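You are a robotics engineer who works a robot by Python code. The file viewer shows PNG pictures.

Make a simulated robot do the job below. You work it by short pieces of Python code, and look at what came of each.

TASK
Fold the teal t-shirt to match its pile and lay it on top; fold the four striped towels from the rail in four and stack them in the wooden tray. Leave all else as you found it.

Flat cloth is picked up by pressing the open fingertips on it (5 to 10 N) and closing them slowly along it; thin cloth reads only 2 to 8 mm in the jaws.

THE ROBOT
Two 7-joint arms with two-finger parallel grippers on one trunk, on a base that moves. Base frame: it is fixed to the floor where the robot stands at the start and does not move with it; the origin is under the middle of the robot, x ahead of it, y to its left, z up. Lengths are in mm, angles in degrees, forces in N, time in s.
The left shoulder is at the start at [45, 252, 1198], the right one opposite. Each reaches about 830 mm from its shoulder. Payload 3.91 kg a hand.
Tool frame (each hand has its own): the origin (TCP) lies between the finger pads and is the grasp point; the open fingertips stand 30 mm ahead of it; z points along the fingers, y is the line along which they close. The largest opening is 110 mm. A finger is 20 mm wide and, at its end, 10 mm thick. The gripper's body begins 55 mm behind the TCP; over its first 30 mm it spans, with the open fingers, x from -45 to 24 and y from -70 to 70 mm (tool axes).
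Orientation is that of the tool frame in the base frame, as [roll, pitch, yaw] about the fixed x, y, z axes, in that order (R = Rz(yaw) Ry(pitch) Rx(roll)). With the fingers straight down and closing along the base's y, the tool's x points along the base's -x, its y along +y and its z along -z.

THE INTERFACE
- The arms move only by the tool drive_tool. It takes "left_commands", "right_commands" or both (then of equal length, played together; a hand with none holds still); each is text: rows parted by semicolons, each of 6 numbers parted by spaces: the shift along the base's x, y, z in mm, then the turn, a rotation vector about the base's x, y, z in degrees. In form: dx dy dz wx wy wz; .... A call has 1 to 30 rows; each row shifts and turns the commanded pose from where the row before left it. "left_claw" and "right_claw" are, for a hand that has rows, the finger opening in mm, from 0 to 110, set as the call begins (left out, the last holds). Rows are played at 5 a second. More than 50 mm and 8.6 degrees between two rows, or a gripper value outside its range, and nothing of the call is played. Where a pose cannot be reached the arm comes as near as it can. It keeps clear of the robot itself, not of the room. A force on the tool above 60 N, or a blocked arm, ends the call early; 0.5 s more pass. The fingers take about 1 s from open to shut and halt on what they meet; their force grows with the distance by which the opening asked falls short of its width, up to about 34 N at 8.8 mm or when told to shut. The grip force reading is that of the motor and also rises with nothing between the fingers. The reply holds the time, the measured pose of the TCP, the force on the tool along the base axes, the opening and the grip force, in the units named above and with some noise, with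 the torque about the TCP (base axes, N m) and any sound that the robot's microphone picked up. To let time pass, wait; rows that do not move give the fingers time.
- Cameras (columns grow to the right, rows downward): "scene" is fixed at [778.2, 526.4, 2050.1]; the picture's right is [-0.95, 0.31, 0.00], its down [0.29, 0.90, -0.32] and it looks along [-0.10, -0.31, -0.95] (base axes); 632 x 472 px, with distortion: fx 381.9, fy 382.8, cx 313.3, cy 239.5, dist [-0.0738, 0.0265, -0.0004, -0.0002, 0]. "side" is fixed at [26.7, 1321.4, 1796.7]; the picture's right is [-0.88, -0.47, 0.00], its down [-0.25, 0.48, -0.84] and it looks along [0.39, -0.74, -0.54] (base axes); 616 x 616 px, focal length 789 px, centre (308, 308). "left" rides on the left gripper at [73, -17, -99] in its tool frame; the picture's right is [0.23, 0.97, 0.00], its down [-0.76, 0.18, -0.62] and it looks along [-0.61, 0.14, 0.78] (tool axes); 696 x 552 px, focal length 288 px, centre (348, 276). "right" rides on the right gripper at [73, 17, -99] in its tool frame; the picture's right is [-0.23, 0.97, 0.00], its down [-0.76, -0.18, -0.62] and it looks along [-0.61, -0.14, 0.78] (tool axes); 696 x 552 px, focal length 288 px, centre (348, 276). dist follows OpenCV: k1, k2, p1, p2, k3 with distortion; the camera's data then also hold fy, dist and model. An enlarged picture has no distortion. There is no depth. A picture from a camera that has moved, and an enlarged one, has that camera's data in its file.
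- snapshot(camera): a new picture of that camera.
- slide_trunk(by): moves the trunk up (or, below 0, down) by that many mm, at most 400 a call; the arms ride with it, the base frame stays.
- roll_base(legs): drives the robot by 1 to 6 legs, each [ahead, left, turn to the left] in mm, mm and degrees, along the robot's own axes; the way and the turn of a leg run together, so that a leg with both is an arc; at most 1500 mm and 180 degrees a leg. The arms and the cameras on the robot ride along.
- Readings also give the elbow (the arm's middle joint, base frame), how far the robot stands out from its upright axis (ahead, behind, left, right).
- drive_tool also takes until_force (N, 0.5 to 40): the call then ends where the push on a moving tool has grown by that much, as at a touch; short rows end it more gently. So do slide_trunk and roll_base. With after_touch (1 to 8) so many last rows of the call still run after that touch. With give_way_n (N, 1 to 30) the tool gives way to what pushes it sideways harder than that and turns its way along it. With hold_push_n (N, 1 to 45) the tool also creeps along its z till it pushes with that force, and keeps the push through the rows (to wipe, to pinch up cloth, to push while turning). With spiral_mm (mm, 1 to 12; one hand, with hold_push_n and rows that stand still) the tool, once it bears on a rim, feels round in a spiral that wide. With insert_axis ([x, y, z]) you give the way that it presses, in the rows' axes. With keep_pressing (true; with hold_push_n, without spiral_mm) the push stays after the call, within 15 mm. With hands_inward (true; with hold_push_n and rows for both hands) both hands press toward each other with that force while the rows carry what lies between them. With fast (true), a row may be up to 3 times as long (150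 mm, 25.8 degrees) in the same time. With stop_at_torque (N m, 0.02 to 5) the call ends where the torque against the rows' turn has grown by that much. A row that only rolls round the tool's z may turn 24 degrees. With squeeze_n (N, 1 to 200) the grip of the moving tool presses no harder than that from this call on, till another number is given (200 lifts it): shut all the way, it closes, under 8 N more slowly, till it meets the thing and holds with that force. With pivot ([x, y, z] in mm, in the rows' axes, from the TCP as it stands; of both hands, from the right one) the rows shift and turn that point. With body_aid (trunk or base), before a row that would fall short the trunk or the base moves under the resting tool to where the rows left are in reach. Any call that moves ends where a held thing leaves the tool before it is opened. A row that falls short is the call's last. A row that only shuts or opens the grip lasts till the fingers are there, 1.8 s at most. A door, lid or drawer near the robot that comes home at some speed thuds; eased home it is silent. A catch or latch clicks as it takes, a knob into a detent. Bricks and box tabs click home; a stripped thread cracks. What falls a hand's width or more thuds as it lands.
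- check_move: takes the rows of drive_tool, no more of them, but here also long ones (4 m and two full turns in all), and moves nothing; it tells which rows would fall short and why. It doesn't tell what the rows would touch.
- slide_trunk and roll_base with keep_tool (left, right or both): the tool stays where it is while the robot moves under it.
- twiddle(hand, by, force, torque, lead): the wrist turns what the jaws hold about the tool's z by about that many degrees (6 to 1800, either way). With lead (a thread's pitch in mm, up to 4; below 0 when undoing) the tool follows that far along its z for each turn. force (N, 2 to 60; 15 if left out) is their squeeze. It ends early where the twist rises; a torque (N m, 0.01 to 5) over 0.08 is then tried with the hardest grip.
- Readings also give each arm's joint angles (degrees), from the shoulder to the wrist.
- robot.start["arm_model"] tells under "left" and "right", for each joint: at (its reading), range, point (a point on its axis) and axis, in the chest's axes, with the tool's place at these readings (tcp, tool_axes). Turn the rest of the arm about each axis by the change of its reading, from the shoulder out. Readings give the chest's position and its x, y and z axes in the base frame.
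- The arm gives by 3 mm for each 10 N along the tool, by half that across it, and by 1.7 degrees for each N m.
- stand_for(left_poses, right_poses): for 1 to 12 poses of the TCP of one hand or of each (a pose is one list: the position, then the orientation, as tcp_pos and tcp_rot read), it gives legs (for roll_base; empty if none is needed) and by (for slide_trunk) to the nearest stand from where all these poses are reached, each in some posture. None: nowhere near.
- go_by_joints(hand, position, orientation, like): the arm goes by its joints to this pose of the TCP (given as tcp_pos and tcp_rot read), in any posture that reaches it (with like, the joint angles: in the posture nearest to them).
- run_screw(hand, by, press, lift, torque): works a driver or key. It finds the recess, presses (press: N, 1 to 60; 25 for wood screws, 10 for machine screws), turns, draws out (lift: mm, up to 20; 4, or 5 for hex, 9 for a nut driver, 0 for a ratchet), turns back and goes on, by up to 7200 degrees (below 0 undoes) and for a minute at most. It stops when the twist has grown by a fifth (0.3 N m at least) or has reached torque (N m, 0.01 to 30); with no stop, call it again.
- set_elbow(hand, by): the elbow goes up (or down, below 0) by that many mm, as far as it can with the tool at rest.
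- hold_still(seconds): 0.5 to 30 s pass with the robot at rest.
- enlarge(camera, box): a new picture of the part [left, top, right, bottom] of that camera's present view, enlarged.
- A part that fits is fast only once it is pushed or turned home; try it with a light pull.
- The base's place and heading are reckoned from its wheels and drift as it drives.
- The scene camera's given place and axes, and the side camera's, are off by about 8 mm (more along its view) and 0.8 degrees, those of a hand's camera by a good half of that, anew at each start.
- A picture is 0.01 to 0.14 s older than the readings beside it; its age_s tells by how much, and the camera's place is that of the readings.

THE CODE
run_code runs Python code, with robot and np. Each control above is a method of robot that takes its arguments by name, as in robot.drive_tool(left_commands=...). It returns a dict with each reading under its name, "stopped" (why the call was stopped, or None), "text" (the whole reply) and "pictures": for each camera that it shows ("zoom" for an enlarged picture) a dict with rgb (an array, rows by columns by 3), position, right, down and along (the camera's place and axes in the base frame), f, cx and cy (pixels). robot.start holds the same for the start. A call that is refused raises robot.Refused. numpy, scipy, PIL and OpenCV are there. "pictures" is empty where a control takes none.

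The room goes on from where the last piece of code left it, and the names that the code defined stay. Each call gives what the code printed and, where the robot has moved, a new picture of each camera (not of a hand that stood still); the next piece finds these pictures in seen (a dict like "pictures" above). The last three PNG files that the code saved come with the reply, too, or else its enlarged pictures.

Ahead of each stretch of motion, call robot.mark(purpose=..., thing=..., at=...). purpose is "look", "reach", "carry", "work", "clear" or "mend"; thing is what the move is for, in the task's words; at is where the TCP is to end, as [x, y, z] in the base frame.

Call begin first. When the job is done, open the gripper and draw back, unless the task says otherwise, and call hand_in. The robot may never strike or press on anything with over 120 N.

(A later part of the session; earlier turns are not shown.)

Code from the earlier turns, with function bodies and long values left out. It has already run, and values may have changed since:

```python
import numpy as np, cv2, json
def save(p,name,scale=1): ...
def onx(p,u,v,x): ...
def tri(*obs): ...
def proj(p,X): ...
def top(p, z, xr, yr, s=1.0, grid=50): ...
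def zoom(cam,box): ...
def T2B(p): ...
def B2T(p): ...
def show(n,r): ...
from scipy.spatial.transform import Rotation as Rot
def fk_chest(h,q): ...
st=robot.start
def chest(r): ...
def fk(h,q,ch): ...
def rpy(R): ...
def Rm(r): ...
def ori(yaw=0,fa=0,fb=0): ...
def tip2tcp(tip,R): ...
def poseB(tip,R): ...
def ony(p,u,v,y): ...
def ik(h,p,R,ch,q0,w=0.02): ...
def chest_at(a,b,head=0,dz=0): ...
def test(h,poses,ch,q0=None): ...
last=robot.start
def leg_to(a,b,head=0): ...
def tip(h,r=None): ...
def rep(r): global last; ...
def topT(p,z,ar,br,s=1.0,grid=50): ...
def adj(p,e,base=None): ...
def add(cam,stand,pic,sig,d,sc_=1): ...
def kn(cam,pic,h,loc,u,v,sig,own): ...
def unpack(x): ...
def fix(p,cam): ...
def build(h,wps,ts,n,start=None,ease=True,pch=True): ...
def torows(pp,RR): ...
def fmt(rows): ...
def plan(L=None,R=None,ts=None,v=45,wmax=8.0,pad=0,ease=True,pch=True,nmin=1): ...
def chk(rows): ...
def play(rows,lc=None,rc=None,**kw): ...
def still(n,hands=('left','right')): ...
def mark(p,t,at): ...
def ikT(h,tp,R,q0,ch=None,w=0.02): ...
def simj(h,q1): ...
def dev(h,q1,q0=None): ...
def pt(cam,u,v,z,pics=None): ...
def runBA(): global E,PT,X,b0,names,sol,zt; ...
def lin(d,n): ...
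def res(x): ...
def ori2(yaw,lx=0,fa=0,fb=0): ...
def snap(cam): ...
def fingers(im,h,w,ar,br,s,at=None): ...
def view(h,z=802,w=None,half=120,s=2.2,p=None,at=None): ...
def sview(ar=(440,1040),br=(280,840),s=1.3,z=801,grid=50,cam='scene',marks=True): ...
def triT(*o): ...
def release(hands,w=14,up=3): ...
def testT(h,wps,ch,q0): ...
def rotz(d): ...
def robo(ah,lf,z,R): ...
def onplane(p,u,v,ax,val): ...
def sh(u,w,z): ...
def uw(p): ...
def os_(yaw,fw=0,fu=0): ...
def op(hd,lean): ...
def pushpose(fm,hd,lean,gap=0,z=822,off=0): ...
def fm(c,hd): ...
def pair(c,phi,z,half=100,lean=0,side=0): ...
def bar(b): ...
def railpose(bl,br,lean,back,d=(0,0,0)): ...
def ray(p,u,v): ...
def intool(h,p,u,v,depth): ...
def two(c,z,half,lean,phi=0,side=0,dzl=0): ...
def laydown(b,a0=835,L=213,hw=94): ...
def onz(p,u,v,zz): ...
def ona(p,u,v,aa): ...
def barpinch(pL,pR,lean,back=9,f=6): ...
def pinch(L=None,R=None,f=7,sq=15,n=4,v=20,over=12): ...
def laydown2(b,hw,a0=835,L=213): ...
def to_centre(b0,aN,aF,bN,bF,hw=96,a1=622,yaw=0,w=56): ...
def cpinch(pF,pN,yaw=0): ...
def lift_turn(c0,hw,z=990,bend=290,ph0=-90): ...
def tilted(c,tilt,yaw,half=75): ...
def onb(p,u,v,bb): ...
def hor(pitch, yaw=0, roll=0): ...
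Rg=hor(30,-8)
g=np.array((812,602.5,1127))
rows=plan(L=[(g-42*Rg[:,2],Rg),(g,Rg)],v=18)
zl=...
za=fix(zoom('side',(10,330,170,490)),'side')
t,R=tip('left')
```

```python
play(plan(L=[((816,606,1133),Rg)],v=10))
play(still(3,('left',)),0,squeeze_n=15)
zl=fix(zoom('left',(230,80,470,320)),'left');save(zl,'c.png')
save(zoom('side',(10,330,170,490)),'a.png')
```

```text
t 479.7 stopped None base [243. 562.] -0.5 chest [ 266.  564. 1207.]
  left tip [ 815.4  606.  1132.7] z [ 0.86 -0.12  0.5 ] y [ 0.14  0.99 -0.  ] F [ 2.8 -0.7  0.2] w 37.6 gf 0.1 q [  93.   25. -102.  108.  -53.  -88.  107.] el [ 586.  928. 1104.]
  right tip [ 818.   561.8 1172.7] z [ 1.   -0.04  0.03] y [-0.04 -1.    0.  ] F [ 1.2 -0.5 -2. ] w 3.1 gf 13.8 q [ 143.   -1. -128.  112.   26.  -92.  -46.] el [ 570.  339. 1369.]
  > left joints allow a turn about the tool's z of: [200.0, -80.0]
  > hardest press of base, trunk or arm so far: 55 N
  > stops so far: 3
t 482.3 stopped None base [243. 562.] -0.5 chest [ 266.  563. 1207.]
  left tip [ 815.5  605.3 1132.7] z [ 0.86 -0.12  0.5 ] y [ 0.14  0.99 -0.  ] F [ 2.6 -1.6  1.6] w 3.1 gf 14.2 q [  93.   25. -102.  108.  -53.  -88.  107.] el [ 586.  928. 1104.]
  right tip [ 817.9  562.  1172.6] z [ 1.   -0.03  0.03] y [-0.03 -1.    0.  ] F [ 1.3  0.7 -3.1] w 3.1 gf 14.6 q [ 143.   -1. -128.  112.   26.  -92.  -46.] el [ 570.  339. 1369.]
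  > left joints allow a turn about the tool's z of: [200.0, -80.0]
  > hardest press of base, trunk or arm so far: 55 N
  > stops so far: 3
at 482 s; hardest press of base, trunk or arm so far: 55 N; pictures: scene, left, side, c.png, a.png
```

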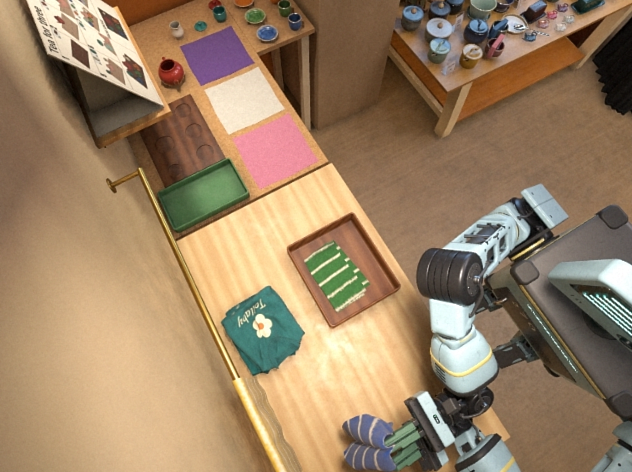

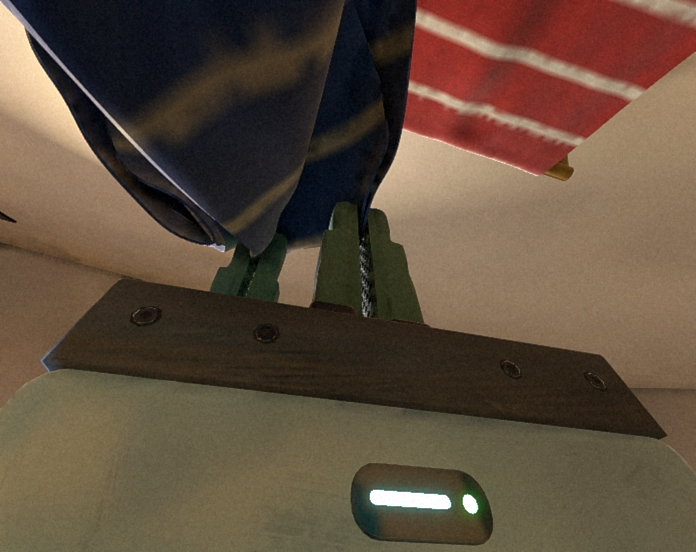

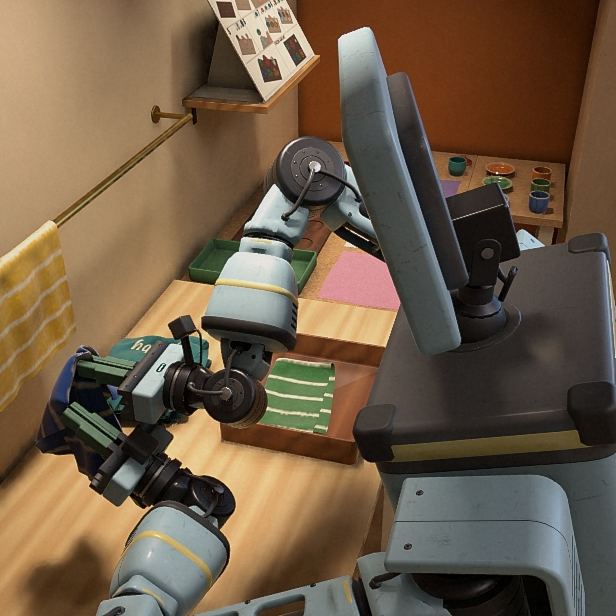

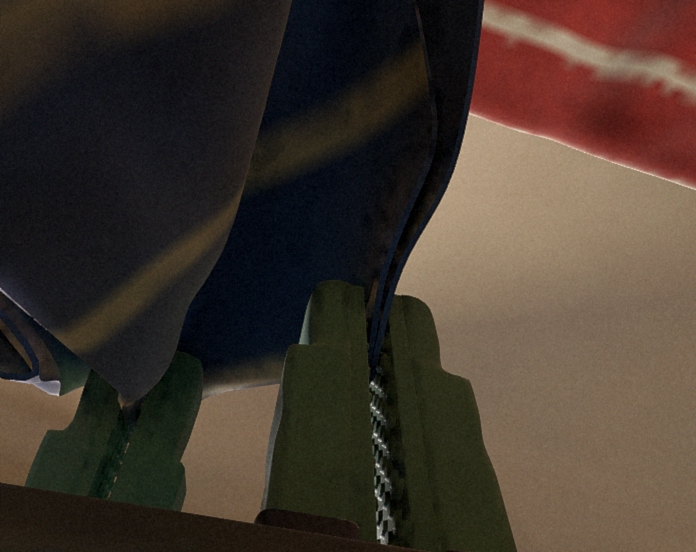

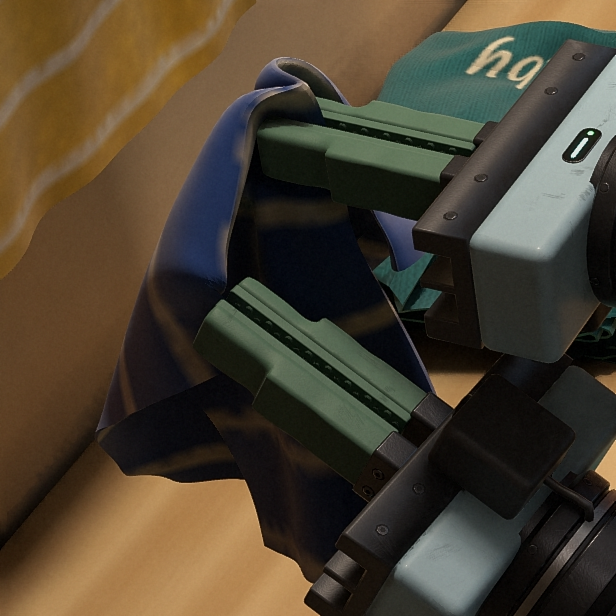

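```python
def horR(pitch,yaw=0,roll=0):
    # right hand pointing along +a; roll 0 = camera up, 90 = camera to the right, 180 = camera down
    R0=np.array([[0,0,1],[0,-1,0],[1,0,0.]])
    return rotz(yaw)@Rot.from_euler('y',-pitch,degrees=True).as_matrix()@Rot.from_euler('x',roll,degrees=True).as_matrix()@R0
ch=chest_at(243,562,0,dz=1207-chest(st)[0][2])
Lw=[((818,612,1134),hor(28,-10,5)),((815,680,1160),hor(0,-20,45)),((795,680,1210),ori(-100,55)),((775,660,1230),ori(-125,28))]
Rw=[((765,552,1175),horR(0,0,5)),((720,490,1150),horR(0,15,50)),((680,470,1080),horR(0,30,100)),((665,480,1010),horR(10,40,150))]
testT('left',Lw,ch,last['left_joint angles']);testT('right',Rw+[((740,570,1010),horR(25,40,180))],ch,last['right_joint angles'])
rows=plan(L=Lw,R=Rw,v=36);chk(rows)
```

```text
left [ 818  612 1134] err 0.0 [  95.   27. -103.  111.  -50.  -86.  103.] elbow [ 585.  940. 1113.] d 415
  left [ 815  680 1160] err 0.0 [ 127.   46. -118.  129.  -11.  -62.   67.] elbow [ 530. 1036. 1260.] d 328
  left [ 795  680 1210] err 0.0 [ 149.   33. -108.  119.   64.  -74.   -8.] elbow [ 523.  972. 1377.] d 379
  left [ 775  660 1230] err 0.0 [145.  27. -96.  97.  96. -86. -55.] elbow [ 544.  937. 1377.] d 470
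  right [ 765  552 1175] err 0.0 [ 145.    2. -124.  124.   28.  -99.  -41.] elbow [ 570.  322. 1379.] d 354
  right [ 720  490 1150] err 0.0 [ 134.   27. -125.  144.   -2.  -95.   -9.] elbow [ 574.  178. 1311.] d 257
  right [ 680  470 1080] err 14.8 [ 118.   44. -133.  144.  -36.  -76.   37.] elbow [ 541.   93. 1216.] d 256
  right [ 665  480 1010] err 0.0 [ 102.   46. -135.  133.  -68.  -72.   97.] elbow [ 530.   87. 1144.] d 313
  right [ 740  570 1010] err 0.0 [  92.   26. -122.  106.  -72.  -76.  135.] elbow [ 578.  186. 1090.] d 433
23 rows: right hand would fall short: row 9, 10, 11, 12, 13, 14 (row 9: joint 4 at its end (1 is at the shoulder); short by 4.0 mm and 2.0 degrees; another posture of the arm reaches the last pose; with body_aid the robot looks for a place from which the rows are in reach)
at 482 s; hardest press of base, trunk or arm so far: 55 N; pictures: scene, side
```

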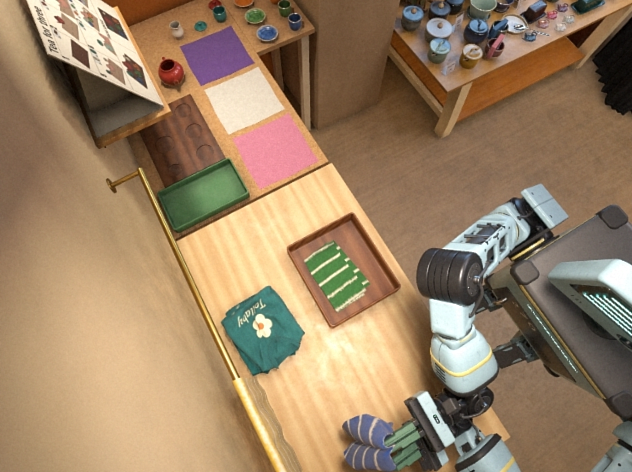

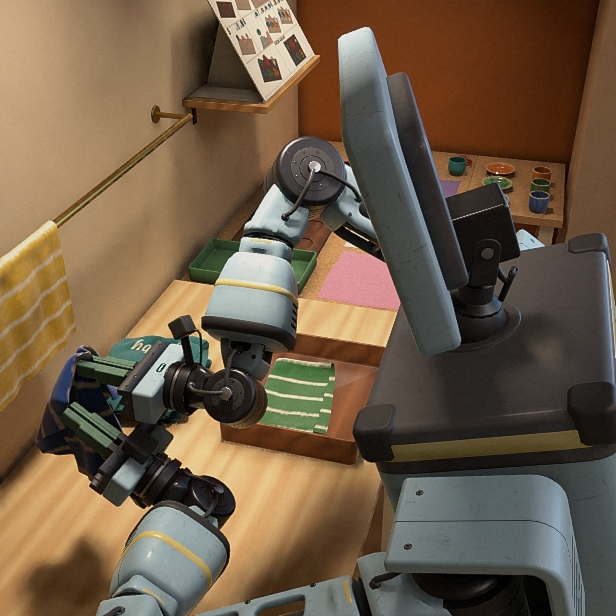

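```python
print(last['time'],tip('left')[0],tip('right')[0])
Lw=[((820,612,1134),hor(28,-10,5)),((835,680,1160),hor(0,-20,45)),((835,680,1210),ori(-100,55)),((825,660,1230),ori(-125,28))]
Rw=[((768,552,1175),horR(0,0,5)),((780,480,1140),horR(0,8,45)),((775,460,1075),horR(0,22,95)),((745,500,1010),horR(8,40,145))]
testT('left',Lw,ch,last['left_joint angles']);testT('right',Rw+[((790,590,1010),horR(25,40,180))],ch,last['right_joint angles'])
rows=plan(L=Lw,R=Rw,v=36)
if chk(rows):
    mark('mend','striped towel',(825,660,1230))
    play({h:np.vstack([np.zeros((1,6)),r]) for h,r in rows.items()},rc=36)
    save(zoom('side',(0,300,300,616)),'a.png');save(snap('right'),'b.png')
```

```text
482.3 [ 815.52030009  605.31002954 1132.69050646] [ 817.90943306  562.02043245 1172.63723583]
  left [ 820  612 1134] err 0.0 [  95.   27. -103.  110.  -50.  -85.  103.] elbow [ 585.  940. 1114.] d 416
  left [ 835  680 1160] err 0.0 [ 127.   45. -118.  125.  -11.  -59.   68.] elbow [ 534. 1030. 1263.] d 348
  left [ 835  680 1210] err 0.0 [ 147.   31. -110.  111.   64.  -69.  -13.] elbow [ 533.  962. 1372.] d 414
  left [ 825  660 1230] err 0.0 [142.  23. -98.  85.  95. -84. -63.] elbow [ 558.  916. 1368.] d 512
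  right [ 768  552 1175] err 0.0 [ 145.    2. -124.  124.   28.  -99.  -41.] elbow [ 570.  321. 1379.] d 356
  right [ 780  480 1140] err 0.0 [ 134.   25. -127.  132.    1.  -92.  -11.] elbow [ 580.  193. 1311.] d 314
  right [ 775  460 1075] err 0.0 [ 117.   42. -125.  132.  -26.  -72.   32.] elbow [ 550.  104. 1216.] d 317
  right [ 745  500 1010] err 0.0 [ 101.   43. -124.  121.  -61.  -59.   96.] elbow [ 542.  101. 1143.] d 368
  right [ 790  590 1010] err 0.0 [  89.   23. -115.   96.  -73.  -68.  140.] elbow [ 580.  204. 1077.] d 475
23 rows: every row is in reach
t 488.0 stopped None base [243. 562.] -0.5 chest [ 266.  564. 1207.]
  left tip [ 824.4  660.1 1230.8] z [ 0.47  0.   -0.88] y [ 0.72 -0.58  0.38] F [-0.2 -0.8 -0.1] w 3.1 gf 14.3 q [ 149.   21. -108.   85.  102.  -78.  -65.] el [ 540.  908. 1397.]
  right tip [ 745.1  499.9 1010.5] z [0.76 0.64 0.13] y [-0.47  0.68 -0.57] F [ 0.9 -0.9 -2.3] w 36.1 gf 0.1 q [  93.   46. -114.  120.  -62.  -52.   93.] el [ 519.   89. 1118.]
  > left joints allow a turn about the tool's z of: [100.0, -250.0]
  > right joints allow a turn about the tool's z of: [260.0, -280.0]
  > hardest press of base, trunk or arm so far: 55 N
  > stops so far: 3
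at 488 s; hardest press of base, trunk or arm so far: 55 N; pictures: scene, right, left, side, a.png, b.png
```

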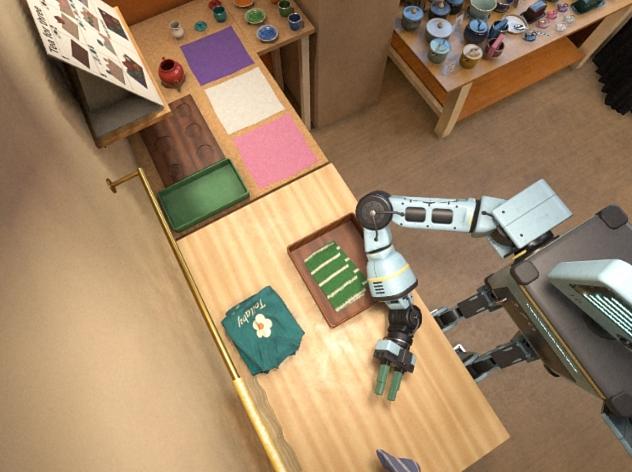

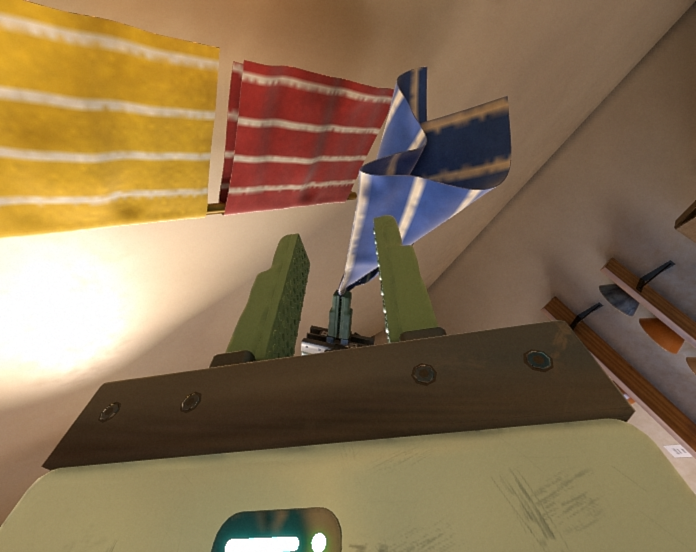

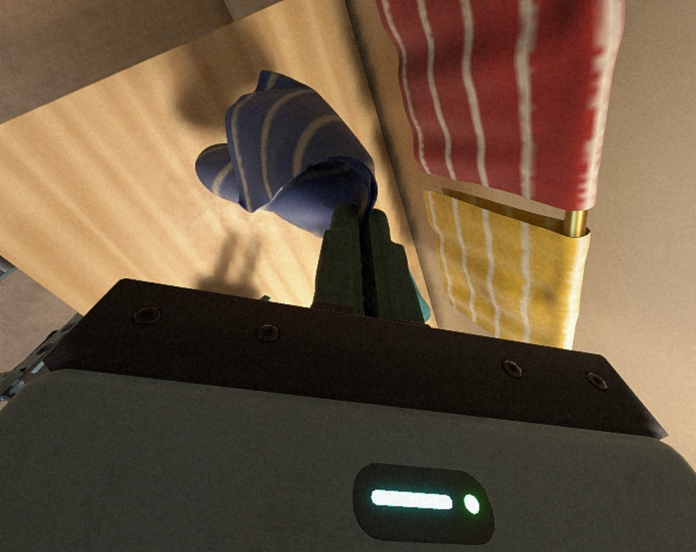

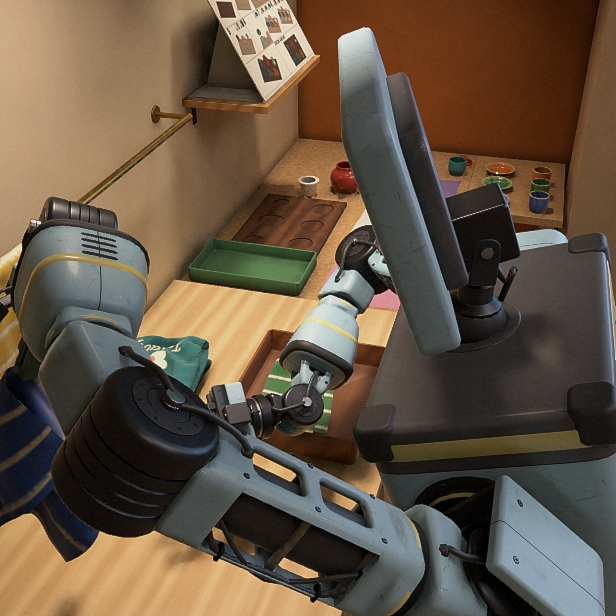

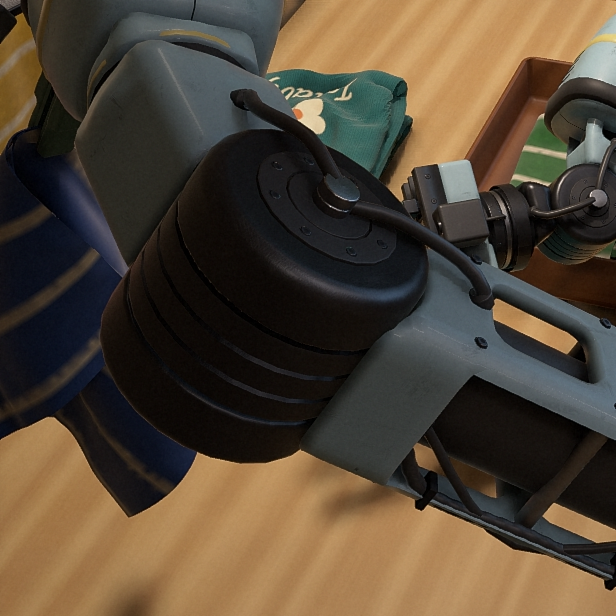

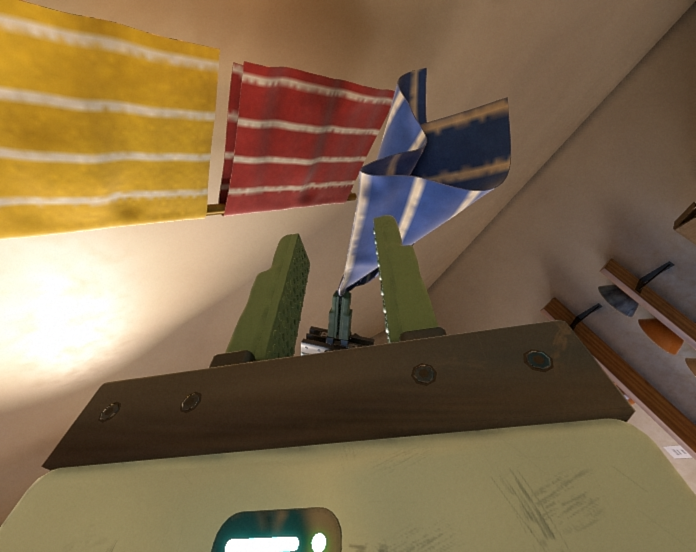

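```python
print(last['time'],tip('left')[0],tip('right')[0])
zr=fix(zoom('right',(310,50,530,310)),'right');save(zr,'a.png')
zc=fix(zoom('scene',(350,420,450,472)),'scene');save(zc,'b.png')
zl=fix(zoom('left',(180,50,420,290)),'left');save(zl,'c.png')
```

```text
488.0 [ 824.38971942  660.14873462 1230.78763097] [ 745.06215582  499.93862469 1010.47744265]
at 490 s; hardest press of base, trunk or arm so far: 55 N; pictures: a.png, b.png, c.png
```

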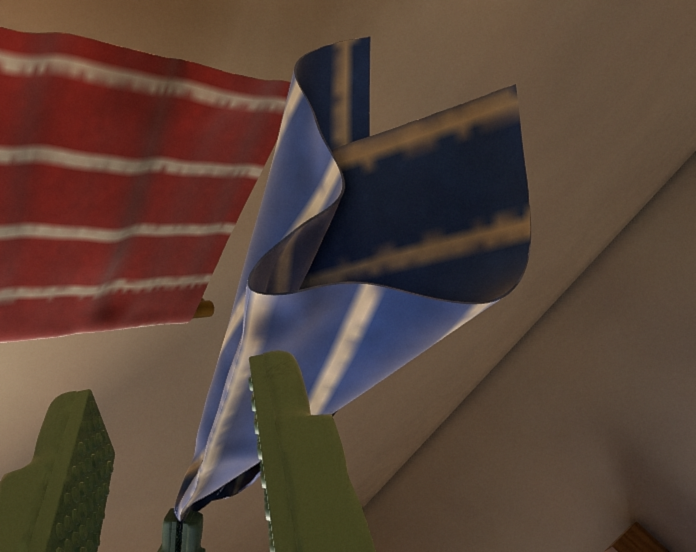

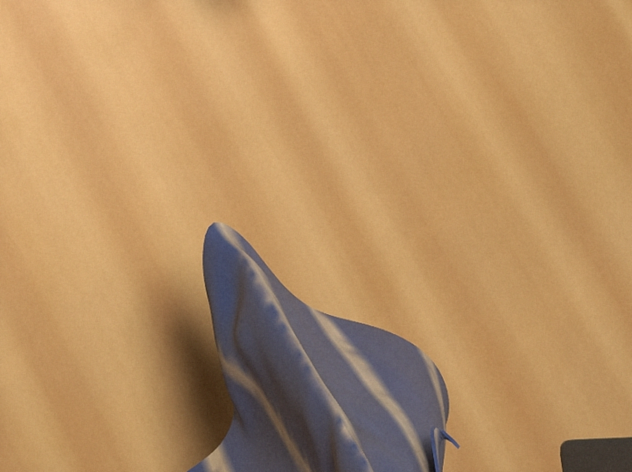

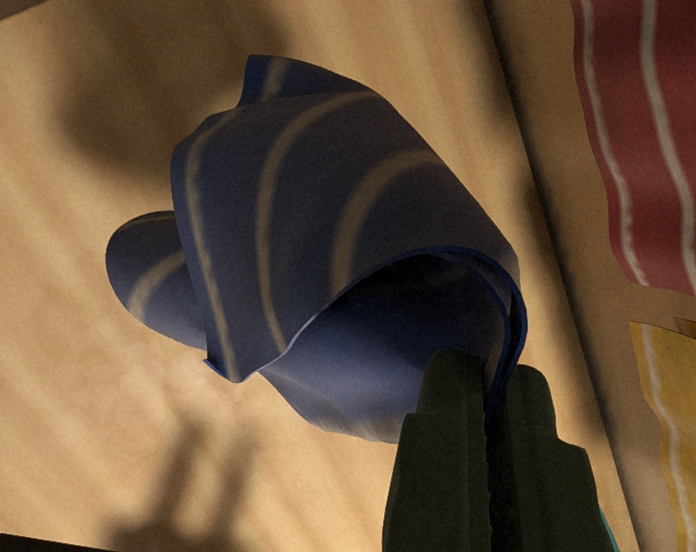

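```python
print('apex stripe',triT((zr,255,291),(zc,219,224)))
print('next stripe near',triT((zr,371,285),(zc,313,308)))
print('next stripe far',triT((zr,338,172),(zc,222,357)))
print('second near',triT((zr,490,303),(zc,422,350)))
t,R=tip('right')
# scene camera's view of the right fingertips, for the offset
zc2=fix(zoom('scene',(360,360,420,410)),'scene');im=zc2['rgb'].copy()
for s in(-1,1):
    u=proj(zc2,T2B(t+R@[0,s*23,0])[None])[0];cv2.circle(im,(int(u[0]),int(u[1])),4,(255,0,0),-1)
save(im,'a.png')
```

```text
apex stripe (array([ 807.5,  593.9, 1027.5]), [2.3, 2.3])
next stripe near (array([ 790.8,  640.2, 1013.9]), [1.5, 1.5])
next stripe far (array([831.2, 641.7, 989.2]), [3.4, 3.4])
second near (array([ 760.2,  677.7, 1001. ]), [0.2, 0.2])
at 490 s; hardest press of base, trunk or arm so far: 55 N; pictures: a.png
```

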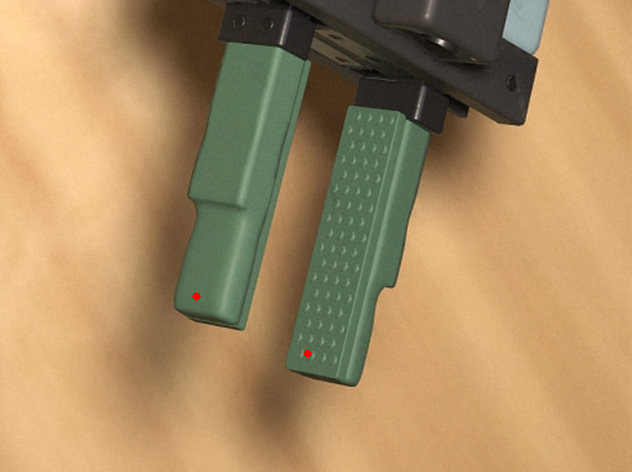

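```python
Rg=horR(2,80,180);g=np.array((811,614,1038))
Rw=[(g-62*Rg[:,2],Rg),(g,Rg)]
testT('right',Rw,ch,last['right_joint angles'])
rows=plan(R=Rw,v=24)
if chk(rows):
    mark('mend','striped towel',g)
    play(rows,rc=50)
    zr=fix(zoom('right',(230,110,470,330)),'right');save(zr,'a.png')
    zc=fix(zoom('scene',(350,420,450,472)),'scene');save(zc,'b.png')
```

```text
right [ 800.  553. 1036.] err 0.0 [ 77.  37. -70.  87. -18.  34.  82.] elbow [ 531.  133. 1055.] d 505
  right [ 811  614 1038] err 0.0 [ 79.  28. -73.  82. -19.  30.  83.] elbow [ 557.  178. 1053.] d 521
11 rows: every row is in reach
t 494.0 stopped None base [243. 562.] -0.5 chest [ 266.  563. 1207.]
  left tip [ 824.7  660.2 1230.3] z [ 0.47  0.   -0.88] y [ 0.72 -0.58  0.38] F [-0.2 -0.9 -0.1] w 3.1 gf 14.2 q [ 149.   21. -108.   85.  102.  -78.  -64.] el [ 540.  908. 1397.]
  right tip [ 811.1  614.3 1037.7] z [0.18 0.98 0.04] y [-0.98  0.18  0.  ] F [ 0.8 -1.5 -2.4] w 50.2 gf 0.1 q [ 69.  23. -56.  81. -45.  36.  99.] el [ 535.  202. 1009.]
  > right joints allow a turn about the tool's z of: [140.0, -280.0]
  > hardest press of base, trunk or arm so far: 55 N
  > stops so far: 3
at 494 s; hardest press of base, trunk or arm so far: 55 N; pictures: scene, right, side, a.png, b.png
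```

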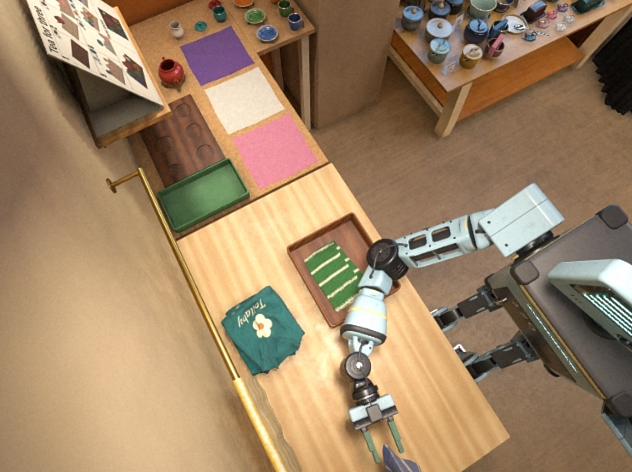

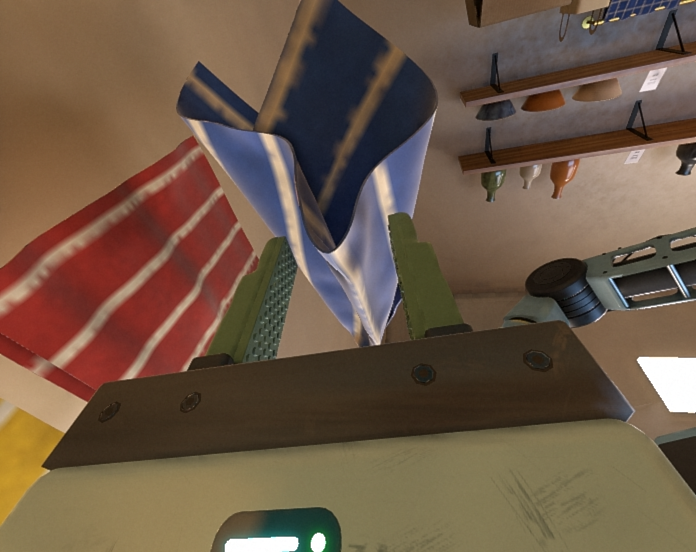

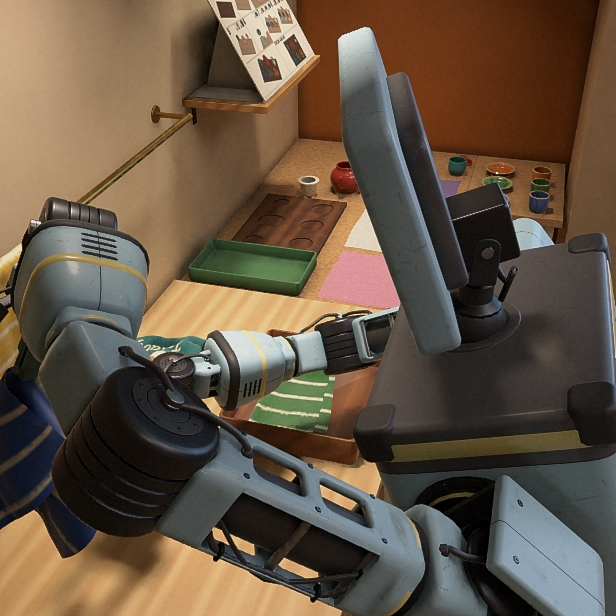

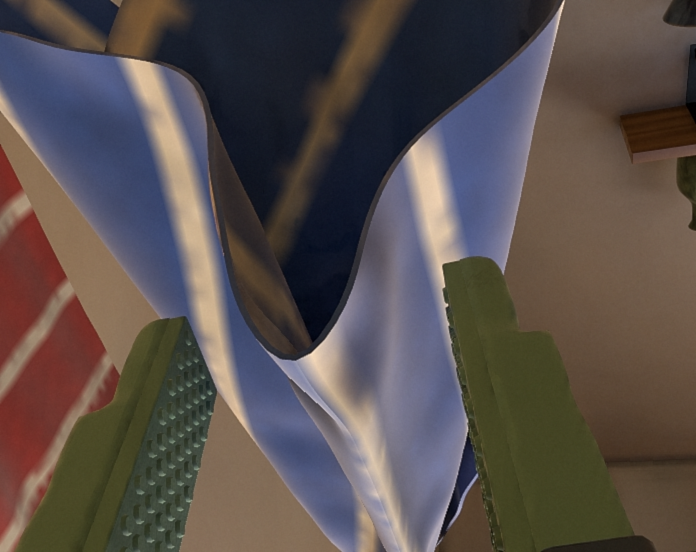

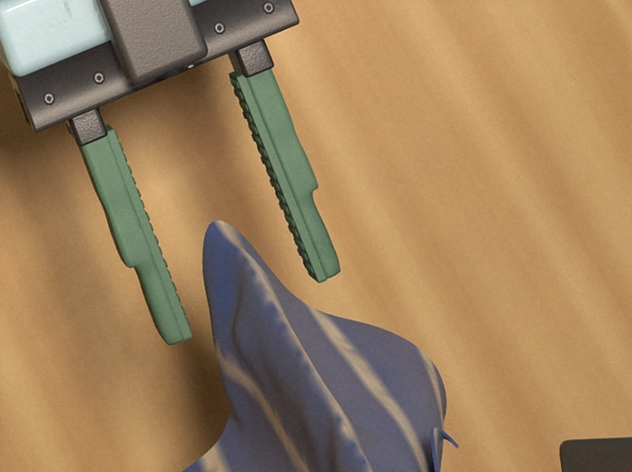

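```python
t,R=tip('right')
play({'right':np.vstack([lin(-7*R[:,2]+[0,0,2],1),np.zeros((3,6))])},rc=0,squeeze_n=15)
zr=fix(zoom('right',(230,110,470,330)),'right');save(zr,'a.png')
hwN=107
Lw=[((825,668,1215),ori(-115,26,-5)),((828,668,1160),ori(-100,24,-12)),((830,650,1110),ori(-90,22,-18))]
Rw=[((815,575,1035),horR(-15,78,175)),((825,490,1045),horR(-40,68,160)),((830,650-2*hwN+10,1110),ori(90,22,14))]
print(Rw[1][1].round(2),Rw[2][1].round(2))
testT('left',Lw,ch,last['left_joint angles']);testT('right',Rw,ch,last['right_joint angles'])
for l,r_ in zip([tip('left')]+Lw,[tip('right')]+Rw): print(np.linalg.norm(np.array(l[0])-r_[0]).round(0))
```

```text
t 495.3 stopped None base [243. 562.] -0.5 chest [ 266.  564. 1207.]
  left tip [ 824.8  660.5 1230.3] z [ 0.47  0.   -0.88] y [ 0.72 -0.58  0.38] F [-0.1 -0.8 -0.1] w 3.1 gf 14.2 q [ 149.   21. -108.   85.  102.  -78.  -64.] el [ 540.  908. 1397.]
  right tip [ 809.4  607.5 1039.5] z [0.18 0.98 0.04] y [-0.98  0.18  0.  ] F [ 0.8 -1.5 -2.5] w 26.6 gf 0.1 q [ 69.  24. -56.  82. -45.  36. 100.] el [ 532.  197. 1010.]
  > right joints allow a turn about the tool's z of: [140.0, -280.0]
  > hardest press of base, trunk or arm so far: 55 N
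  > stops so far: 3
[[ 0.09 -0.95  0.29]
 [-0.69  0.15  0.71]
 [-0.72 -0.26 -0.64]] [[ 0.05 -0.93  0.37]
 [-0.97  0.05  0.24]
 [-0.24 -0.37 -0.9 ]]
  left [ 825  668 1215] err 0.0 [ 147.   25. -108.   87.  104.  -74.  -55.] elbow [ 541.  930. 1384.] d 505
  left [ 828  668 1160] err 0.0 [ 142.   30. -109.   92.  103.  -65.  -40.] elbow [ 548.  955. 1355.] d 488
  left [ 830  650 1110] err 0.0 [ 137.   31. -110.   94.  102.  -57.  -29.] elbow [ 560.  960. 1327.] d 483
  right [ 815  575 1035] err 0.0 [ 83.  34. -69.  89. -58.  34. 119.] elbow [ 553.  148. 1078.] d 498
  right [ 825  490 1045] err 0.0 [100.  42. -79.  96. -80.  47. 139.] elbow [ 552.  109. 1162.] d 475
  right [ 830  446 1110] err 0.0 [121.  35. -88.  94. -92.  75. 151.] elbow [ 572.  145. 1259.] d 480
199.0
203.0
212.0
204.0
at 495 s; hardest press of base, trunk or arm so far: 55 N; pictures: scene, right, side, a.png
```

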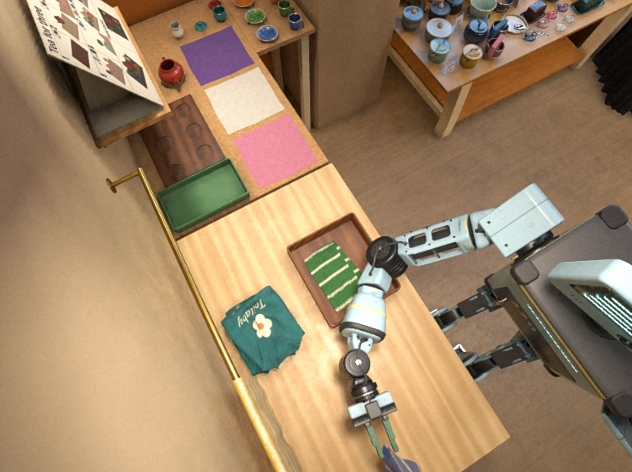

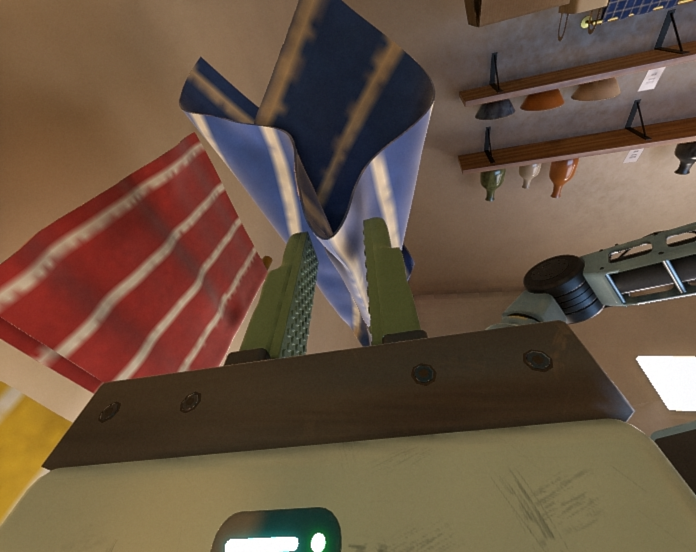

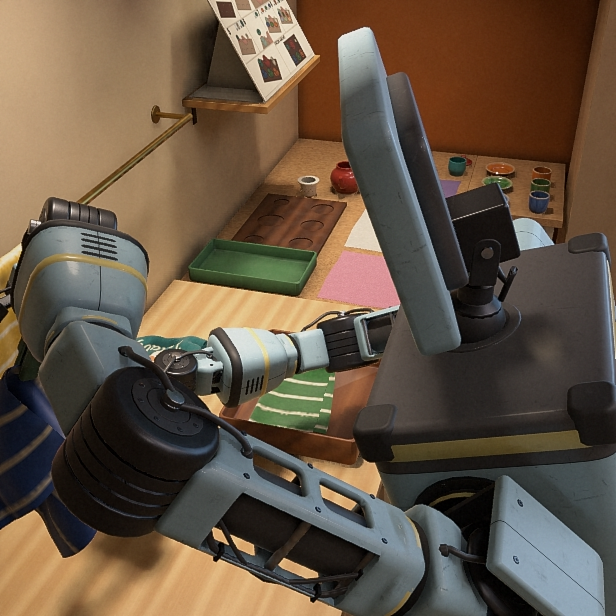

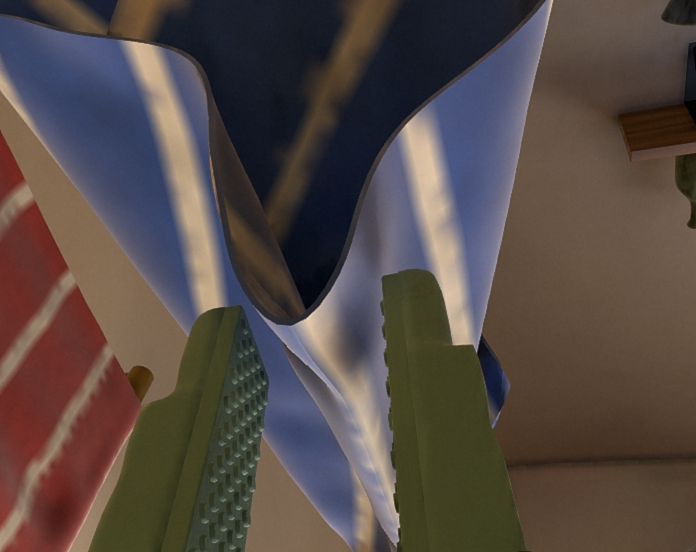

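```python
play(still(1,('right',)),rc=0,squeeze_n=15)
Lw=[((825,672,1220),ori(-118,27,-3)),((828,675,1185),ori(-105,26,-8)),((830,660,1135),ori(-95,25,-14)),((835,640,1100),ori(-90,24,-16))]
Rw=[((812,600,1042),horR(0,45,165)),((820,540,1052),horR(-12,12,115)),((830,470,1085),ori(90,52,8)),((835,436,1100),ori(90,24,12))]
testT('left',Lw,ch,last['left_joint angles']);testT('right',Rw,ch,last['right_joint angles'])
for l,r_ in zip([tip('left')]+Lw,[tip('right')]+Rw): print(np.linalg.norm(np.array(l[0])-r_[0]).round(0))
rows=plan(L=Lw,R=Rw,v=30);chk(rows)
zr=fix(zoom('right',(230,110,470,330)),'right');save(zr,'a.png')
```

```text
t 497.3 stopped None base [243. 562.] -0.5 chest [ 266.  564. 1207.]
  left tip [ 824.8  660.4 1230.3] z [ 0.47  0.   -0.88] y [ 0.72 -0.58  0.38] F [ 0.1 -0.6  0. ] w 3.1 gf 14.8 q [ 149.   21. -108.   85.  102.  -78.  -64.] el [ 540.  908. 1397.]
  right tip [ 809.4  607.5 1039.5] z [0.18 0.98 0.04] y [-0.98  0.18  0.  ] F [ 1.  -1.5 -2.5] w 2.6 gf 13.9 q [ 69.  24. -56.  82. -45.  36. 100.] el [ 532.  197. 1010.]
  > right joints allow a turn about the tool's z of: [140.0, -280.0]
  > hardest press of base, trunk or arm so far: 55 N
  > stops so far: 3
  left [ 825  672 1220] err 0.0 [ 148.   25. -108.   87.  103.  -75.  -58.] elbow [ 539.  928. 1388.] d 505
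  left [ 828  675 1185] err 0.0 [ 145.   29. -109.   91.  102.  -69.  -44.] elbow [ 543.  948. 1369.] d 492
  left [ 830  660 1135] err 0.0 [ 140.   30. -110.   94.  100.  -60.  -32.] elbow [ 553.  958. 1343.] d 479
  left [ 835  640 1100] err 0.0 [ 136.   28. -111.   94.   98.  -56.  -25.] elbow [ 567.  947. 1328.] d 482
  right [ 812  600 1042] err 0.0 [ 78.  32. -80. 108. -25. -29.  72.] elbow [ 544.  157. 1049.] d 423
  right [ 820  540 1052] err 0.0 [ 96.  26. -95. 117.  -4. -79.  27.] elbow [ 590.  188. 1126.] d 385
  right [ 830  470 1085] err 0.0 [110.  35. -87. 115.  41. -78.  -5.] elbow [ 578.  145. 1203.] d 393
  right [ 835  436 1100] err 0.0 [111.  34. -75.  95.  77. -83. -30.] elbow [ 579.  146. 1212.] d 475
199.0
192.0
190.0
196.0
204.0
20 rows: every row is in reach
at 497 s; hardest press of base, trunk or arm so far: 55 N; pictures: scene, right, side, a.png
```

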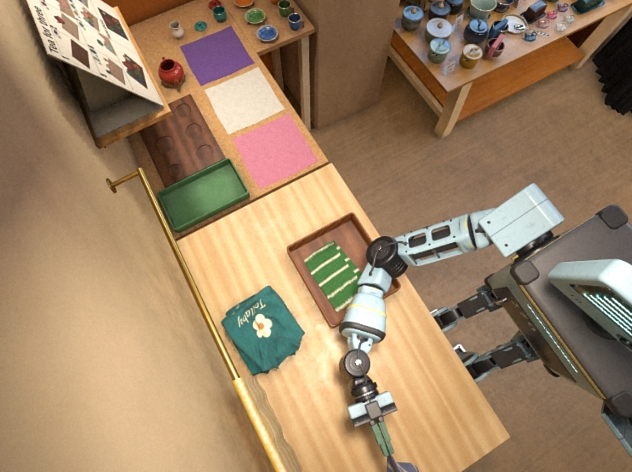

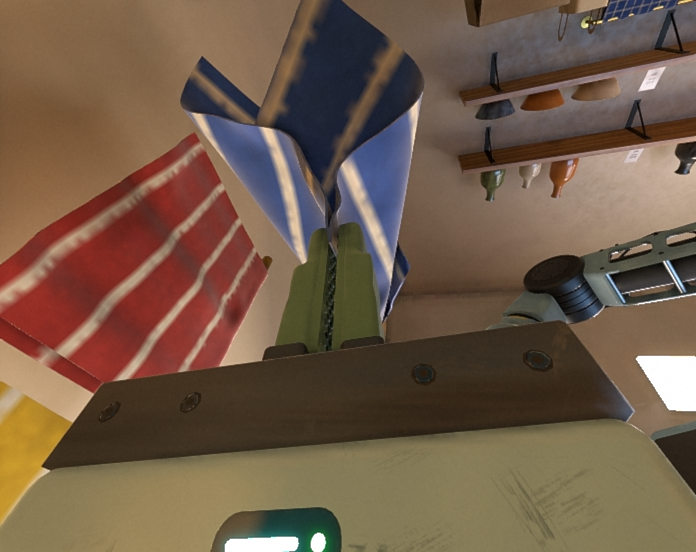

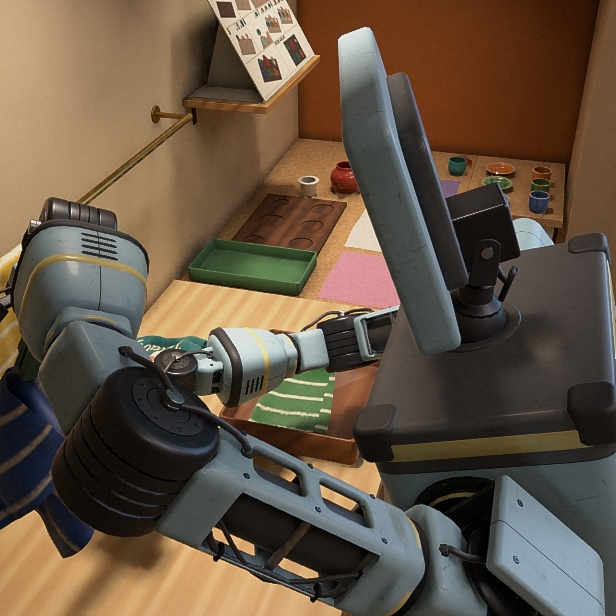

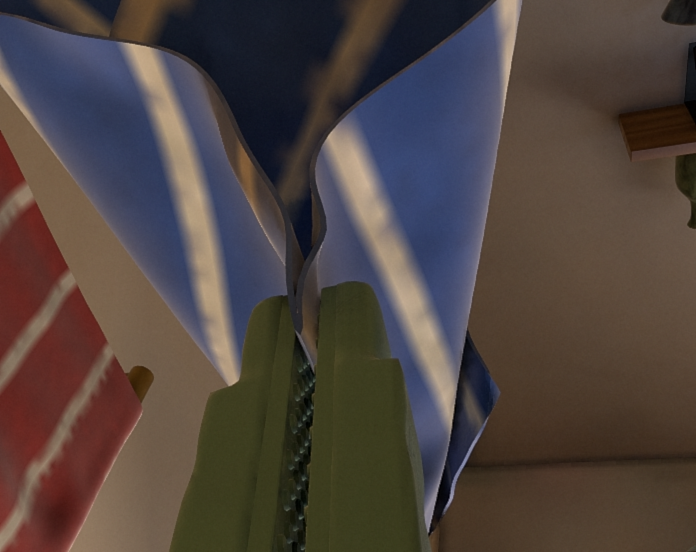

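```python
mark('mend','striped towel',(835,538,1100))
play(rows)
save(np.hstack([snap('left')['rgb'],snap('right')['rgb']]),'b.png')
save(zoom('scene',(310,370,430,472)),'a.png')
```

```text
t 501.8 stopped None base [243. 562.] -0.5 chest [ 266.  564. 1208.]
  left tip [ 834.1  637.6 1099.9] z [ 0.4  -0.28 -0.87] y [0.91 0.06 0.4 ] F [-0.  -5.8  0.1] w 3.1 gf 14.1 q [ 136.   28. -112.   93.   98.  -55.  -25.] el [ 566.  946. 1328.]
  right tip [ 835.6  438.1 1101.7] z [ 0.41  0.21 -0.89] y [-0.91  0.05 -0.41] F [ 0.7  5.9 -0.2] w 2.6 gf 14.7 q [ 140.   31. -117.   94.  101.  -56.  -30.] el [ 545.  160. 1341.]
  > left joints allow a turn about the tool's z of: [140.0, -210.0]
  > right joints allow a turn about the tool's z of: [210.0, -140.0]
  > hardest press of base, trunk or arm so far: 55 N
  > stops so far: 3
at 502 s; hardest press of base, trunk or arm so far: 55 N; pictures: scene, right, left, side, b.png, a.png
```

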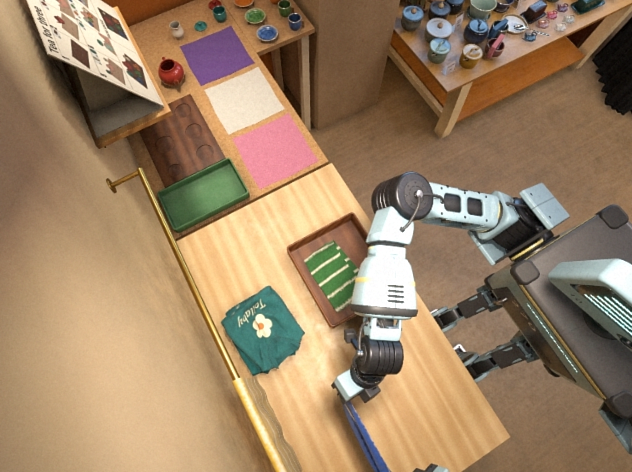

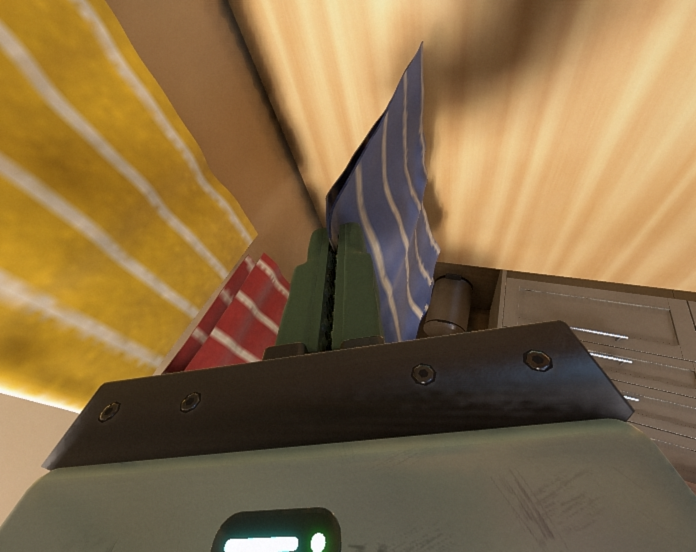

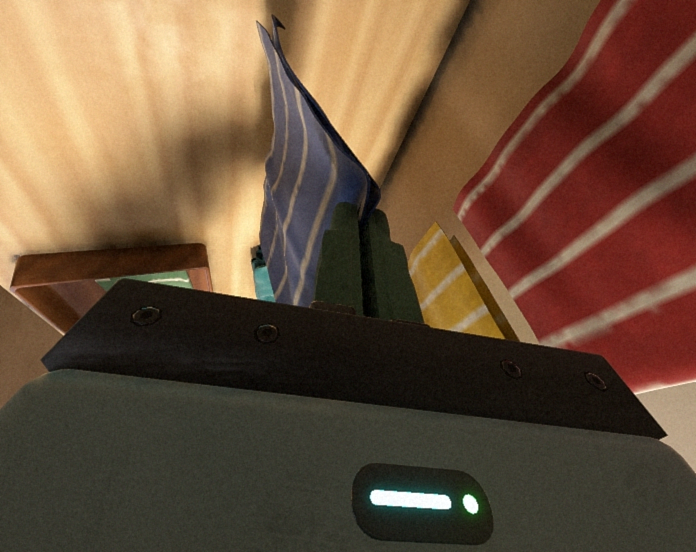

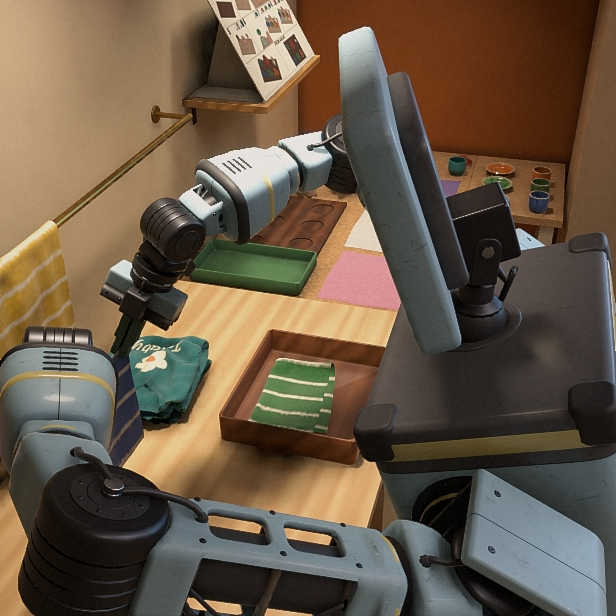

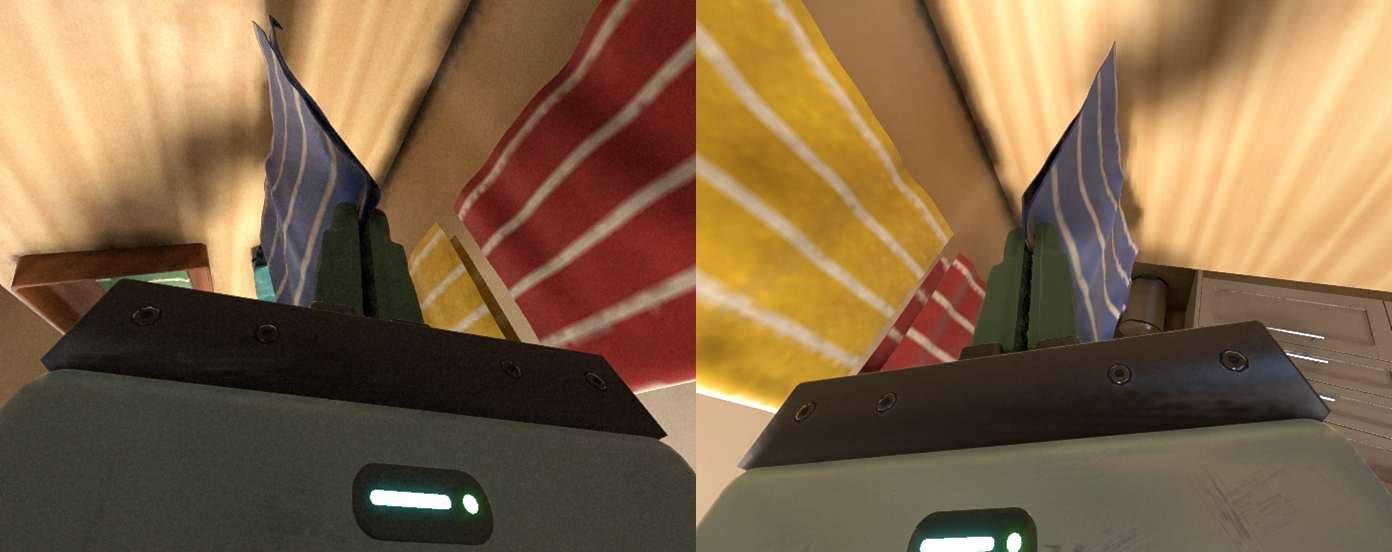

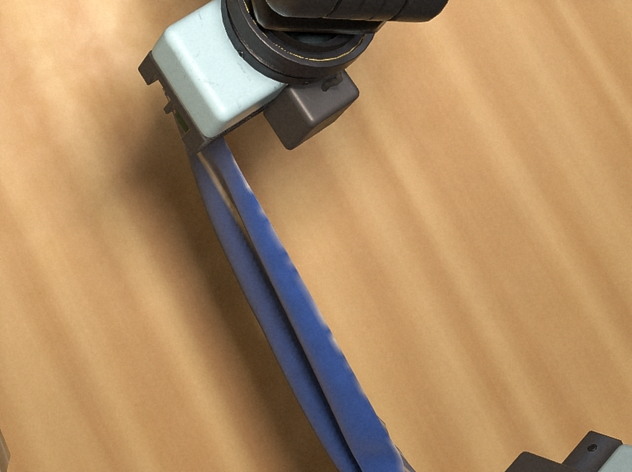

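```python
b=565;hw=97
def tw(a,z,lean,side=12): return two((a,b),z,hw,lean,0,-side)
print(tw(835,1010,20)[0][1][:,2],tw(835,1010,20)[1][1][:,2])
w=[tw(840,1065,22,14)]
rows=plan(L=[x[0] for x in w],R=[x[1] for x in w],v=24)
mark('mend','striped towel',(622,b,811))
if chk(rows): play(rows)
save(np.hstack([snap('left')['rgb'],snap('right')['rgb']]),'b.png')
save(zoom('scene',(310,370,430,472)),'a.png')
```

```text
[ 0.33950469 -0.20370281 -0.91828194] [ 0.33950469  0.20370281 -0.91828194]
2 rows: every row is in reach
t 503.3 stopped None base [243. 562.] -0.5 chest [ 266.  563. 1207.]
  left tip [ 840.9  663.4 1064.3] z [ 0.37 -0.23 -0.9 ] y [0.93 0.05 0.37] F [ 0.3 -3.7  0.2] w 3.1 gf 14.1 q [ 133.   29. -114.   92.   98.  -56.  -28.] el [ 569.  952. 1313.]
  right tip [ 839.7  466.7 1063.3] z [ 0.37  0.23 -0.9 ] y [-0.93  0.04 -0.37] F [0.7 3.3 0. ] w 2.6 gf 14.0 q [ 136.   26. -118.   91.  101.  -52.  -29.] el [ 565.  185. 1327.]
  > left joints allow a turn about the tool's z of: [140.0, -210.0]
  > right joints allow a turn about the tool's z of: [210.0, -140.0]
  > hardest press of base, trunk or arm so far: 55 N
  > stops so far: 3
at 504 s; hardest press of base, trunk or arm so far: 55 N; pictures: scene, right, left, side, b.png, a.png
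```

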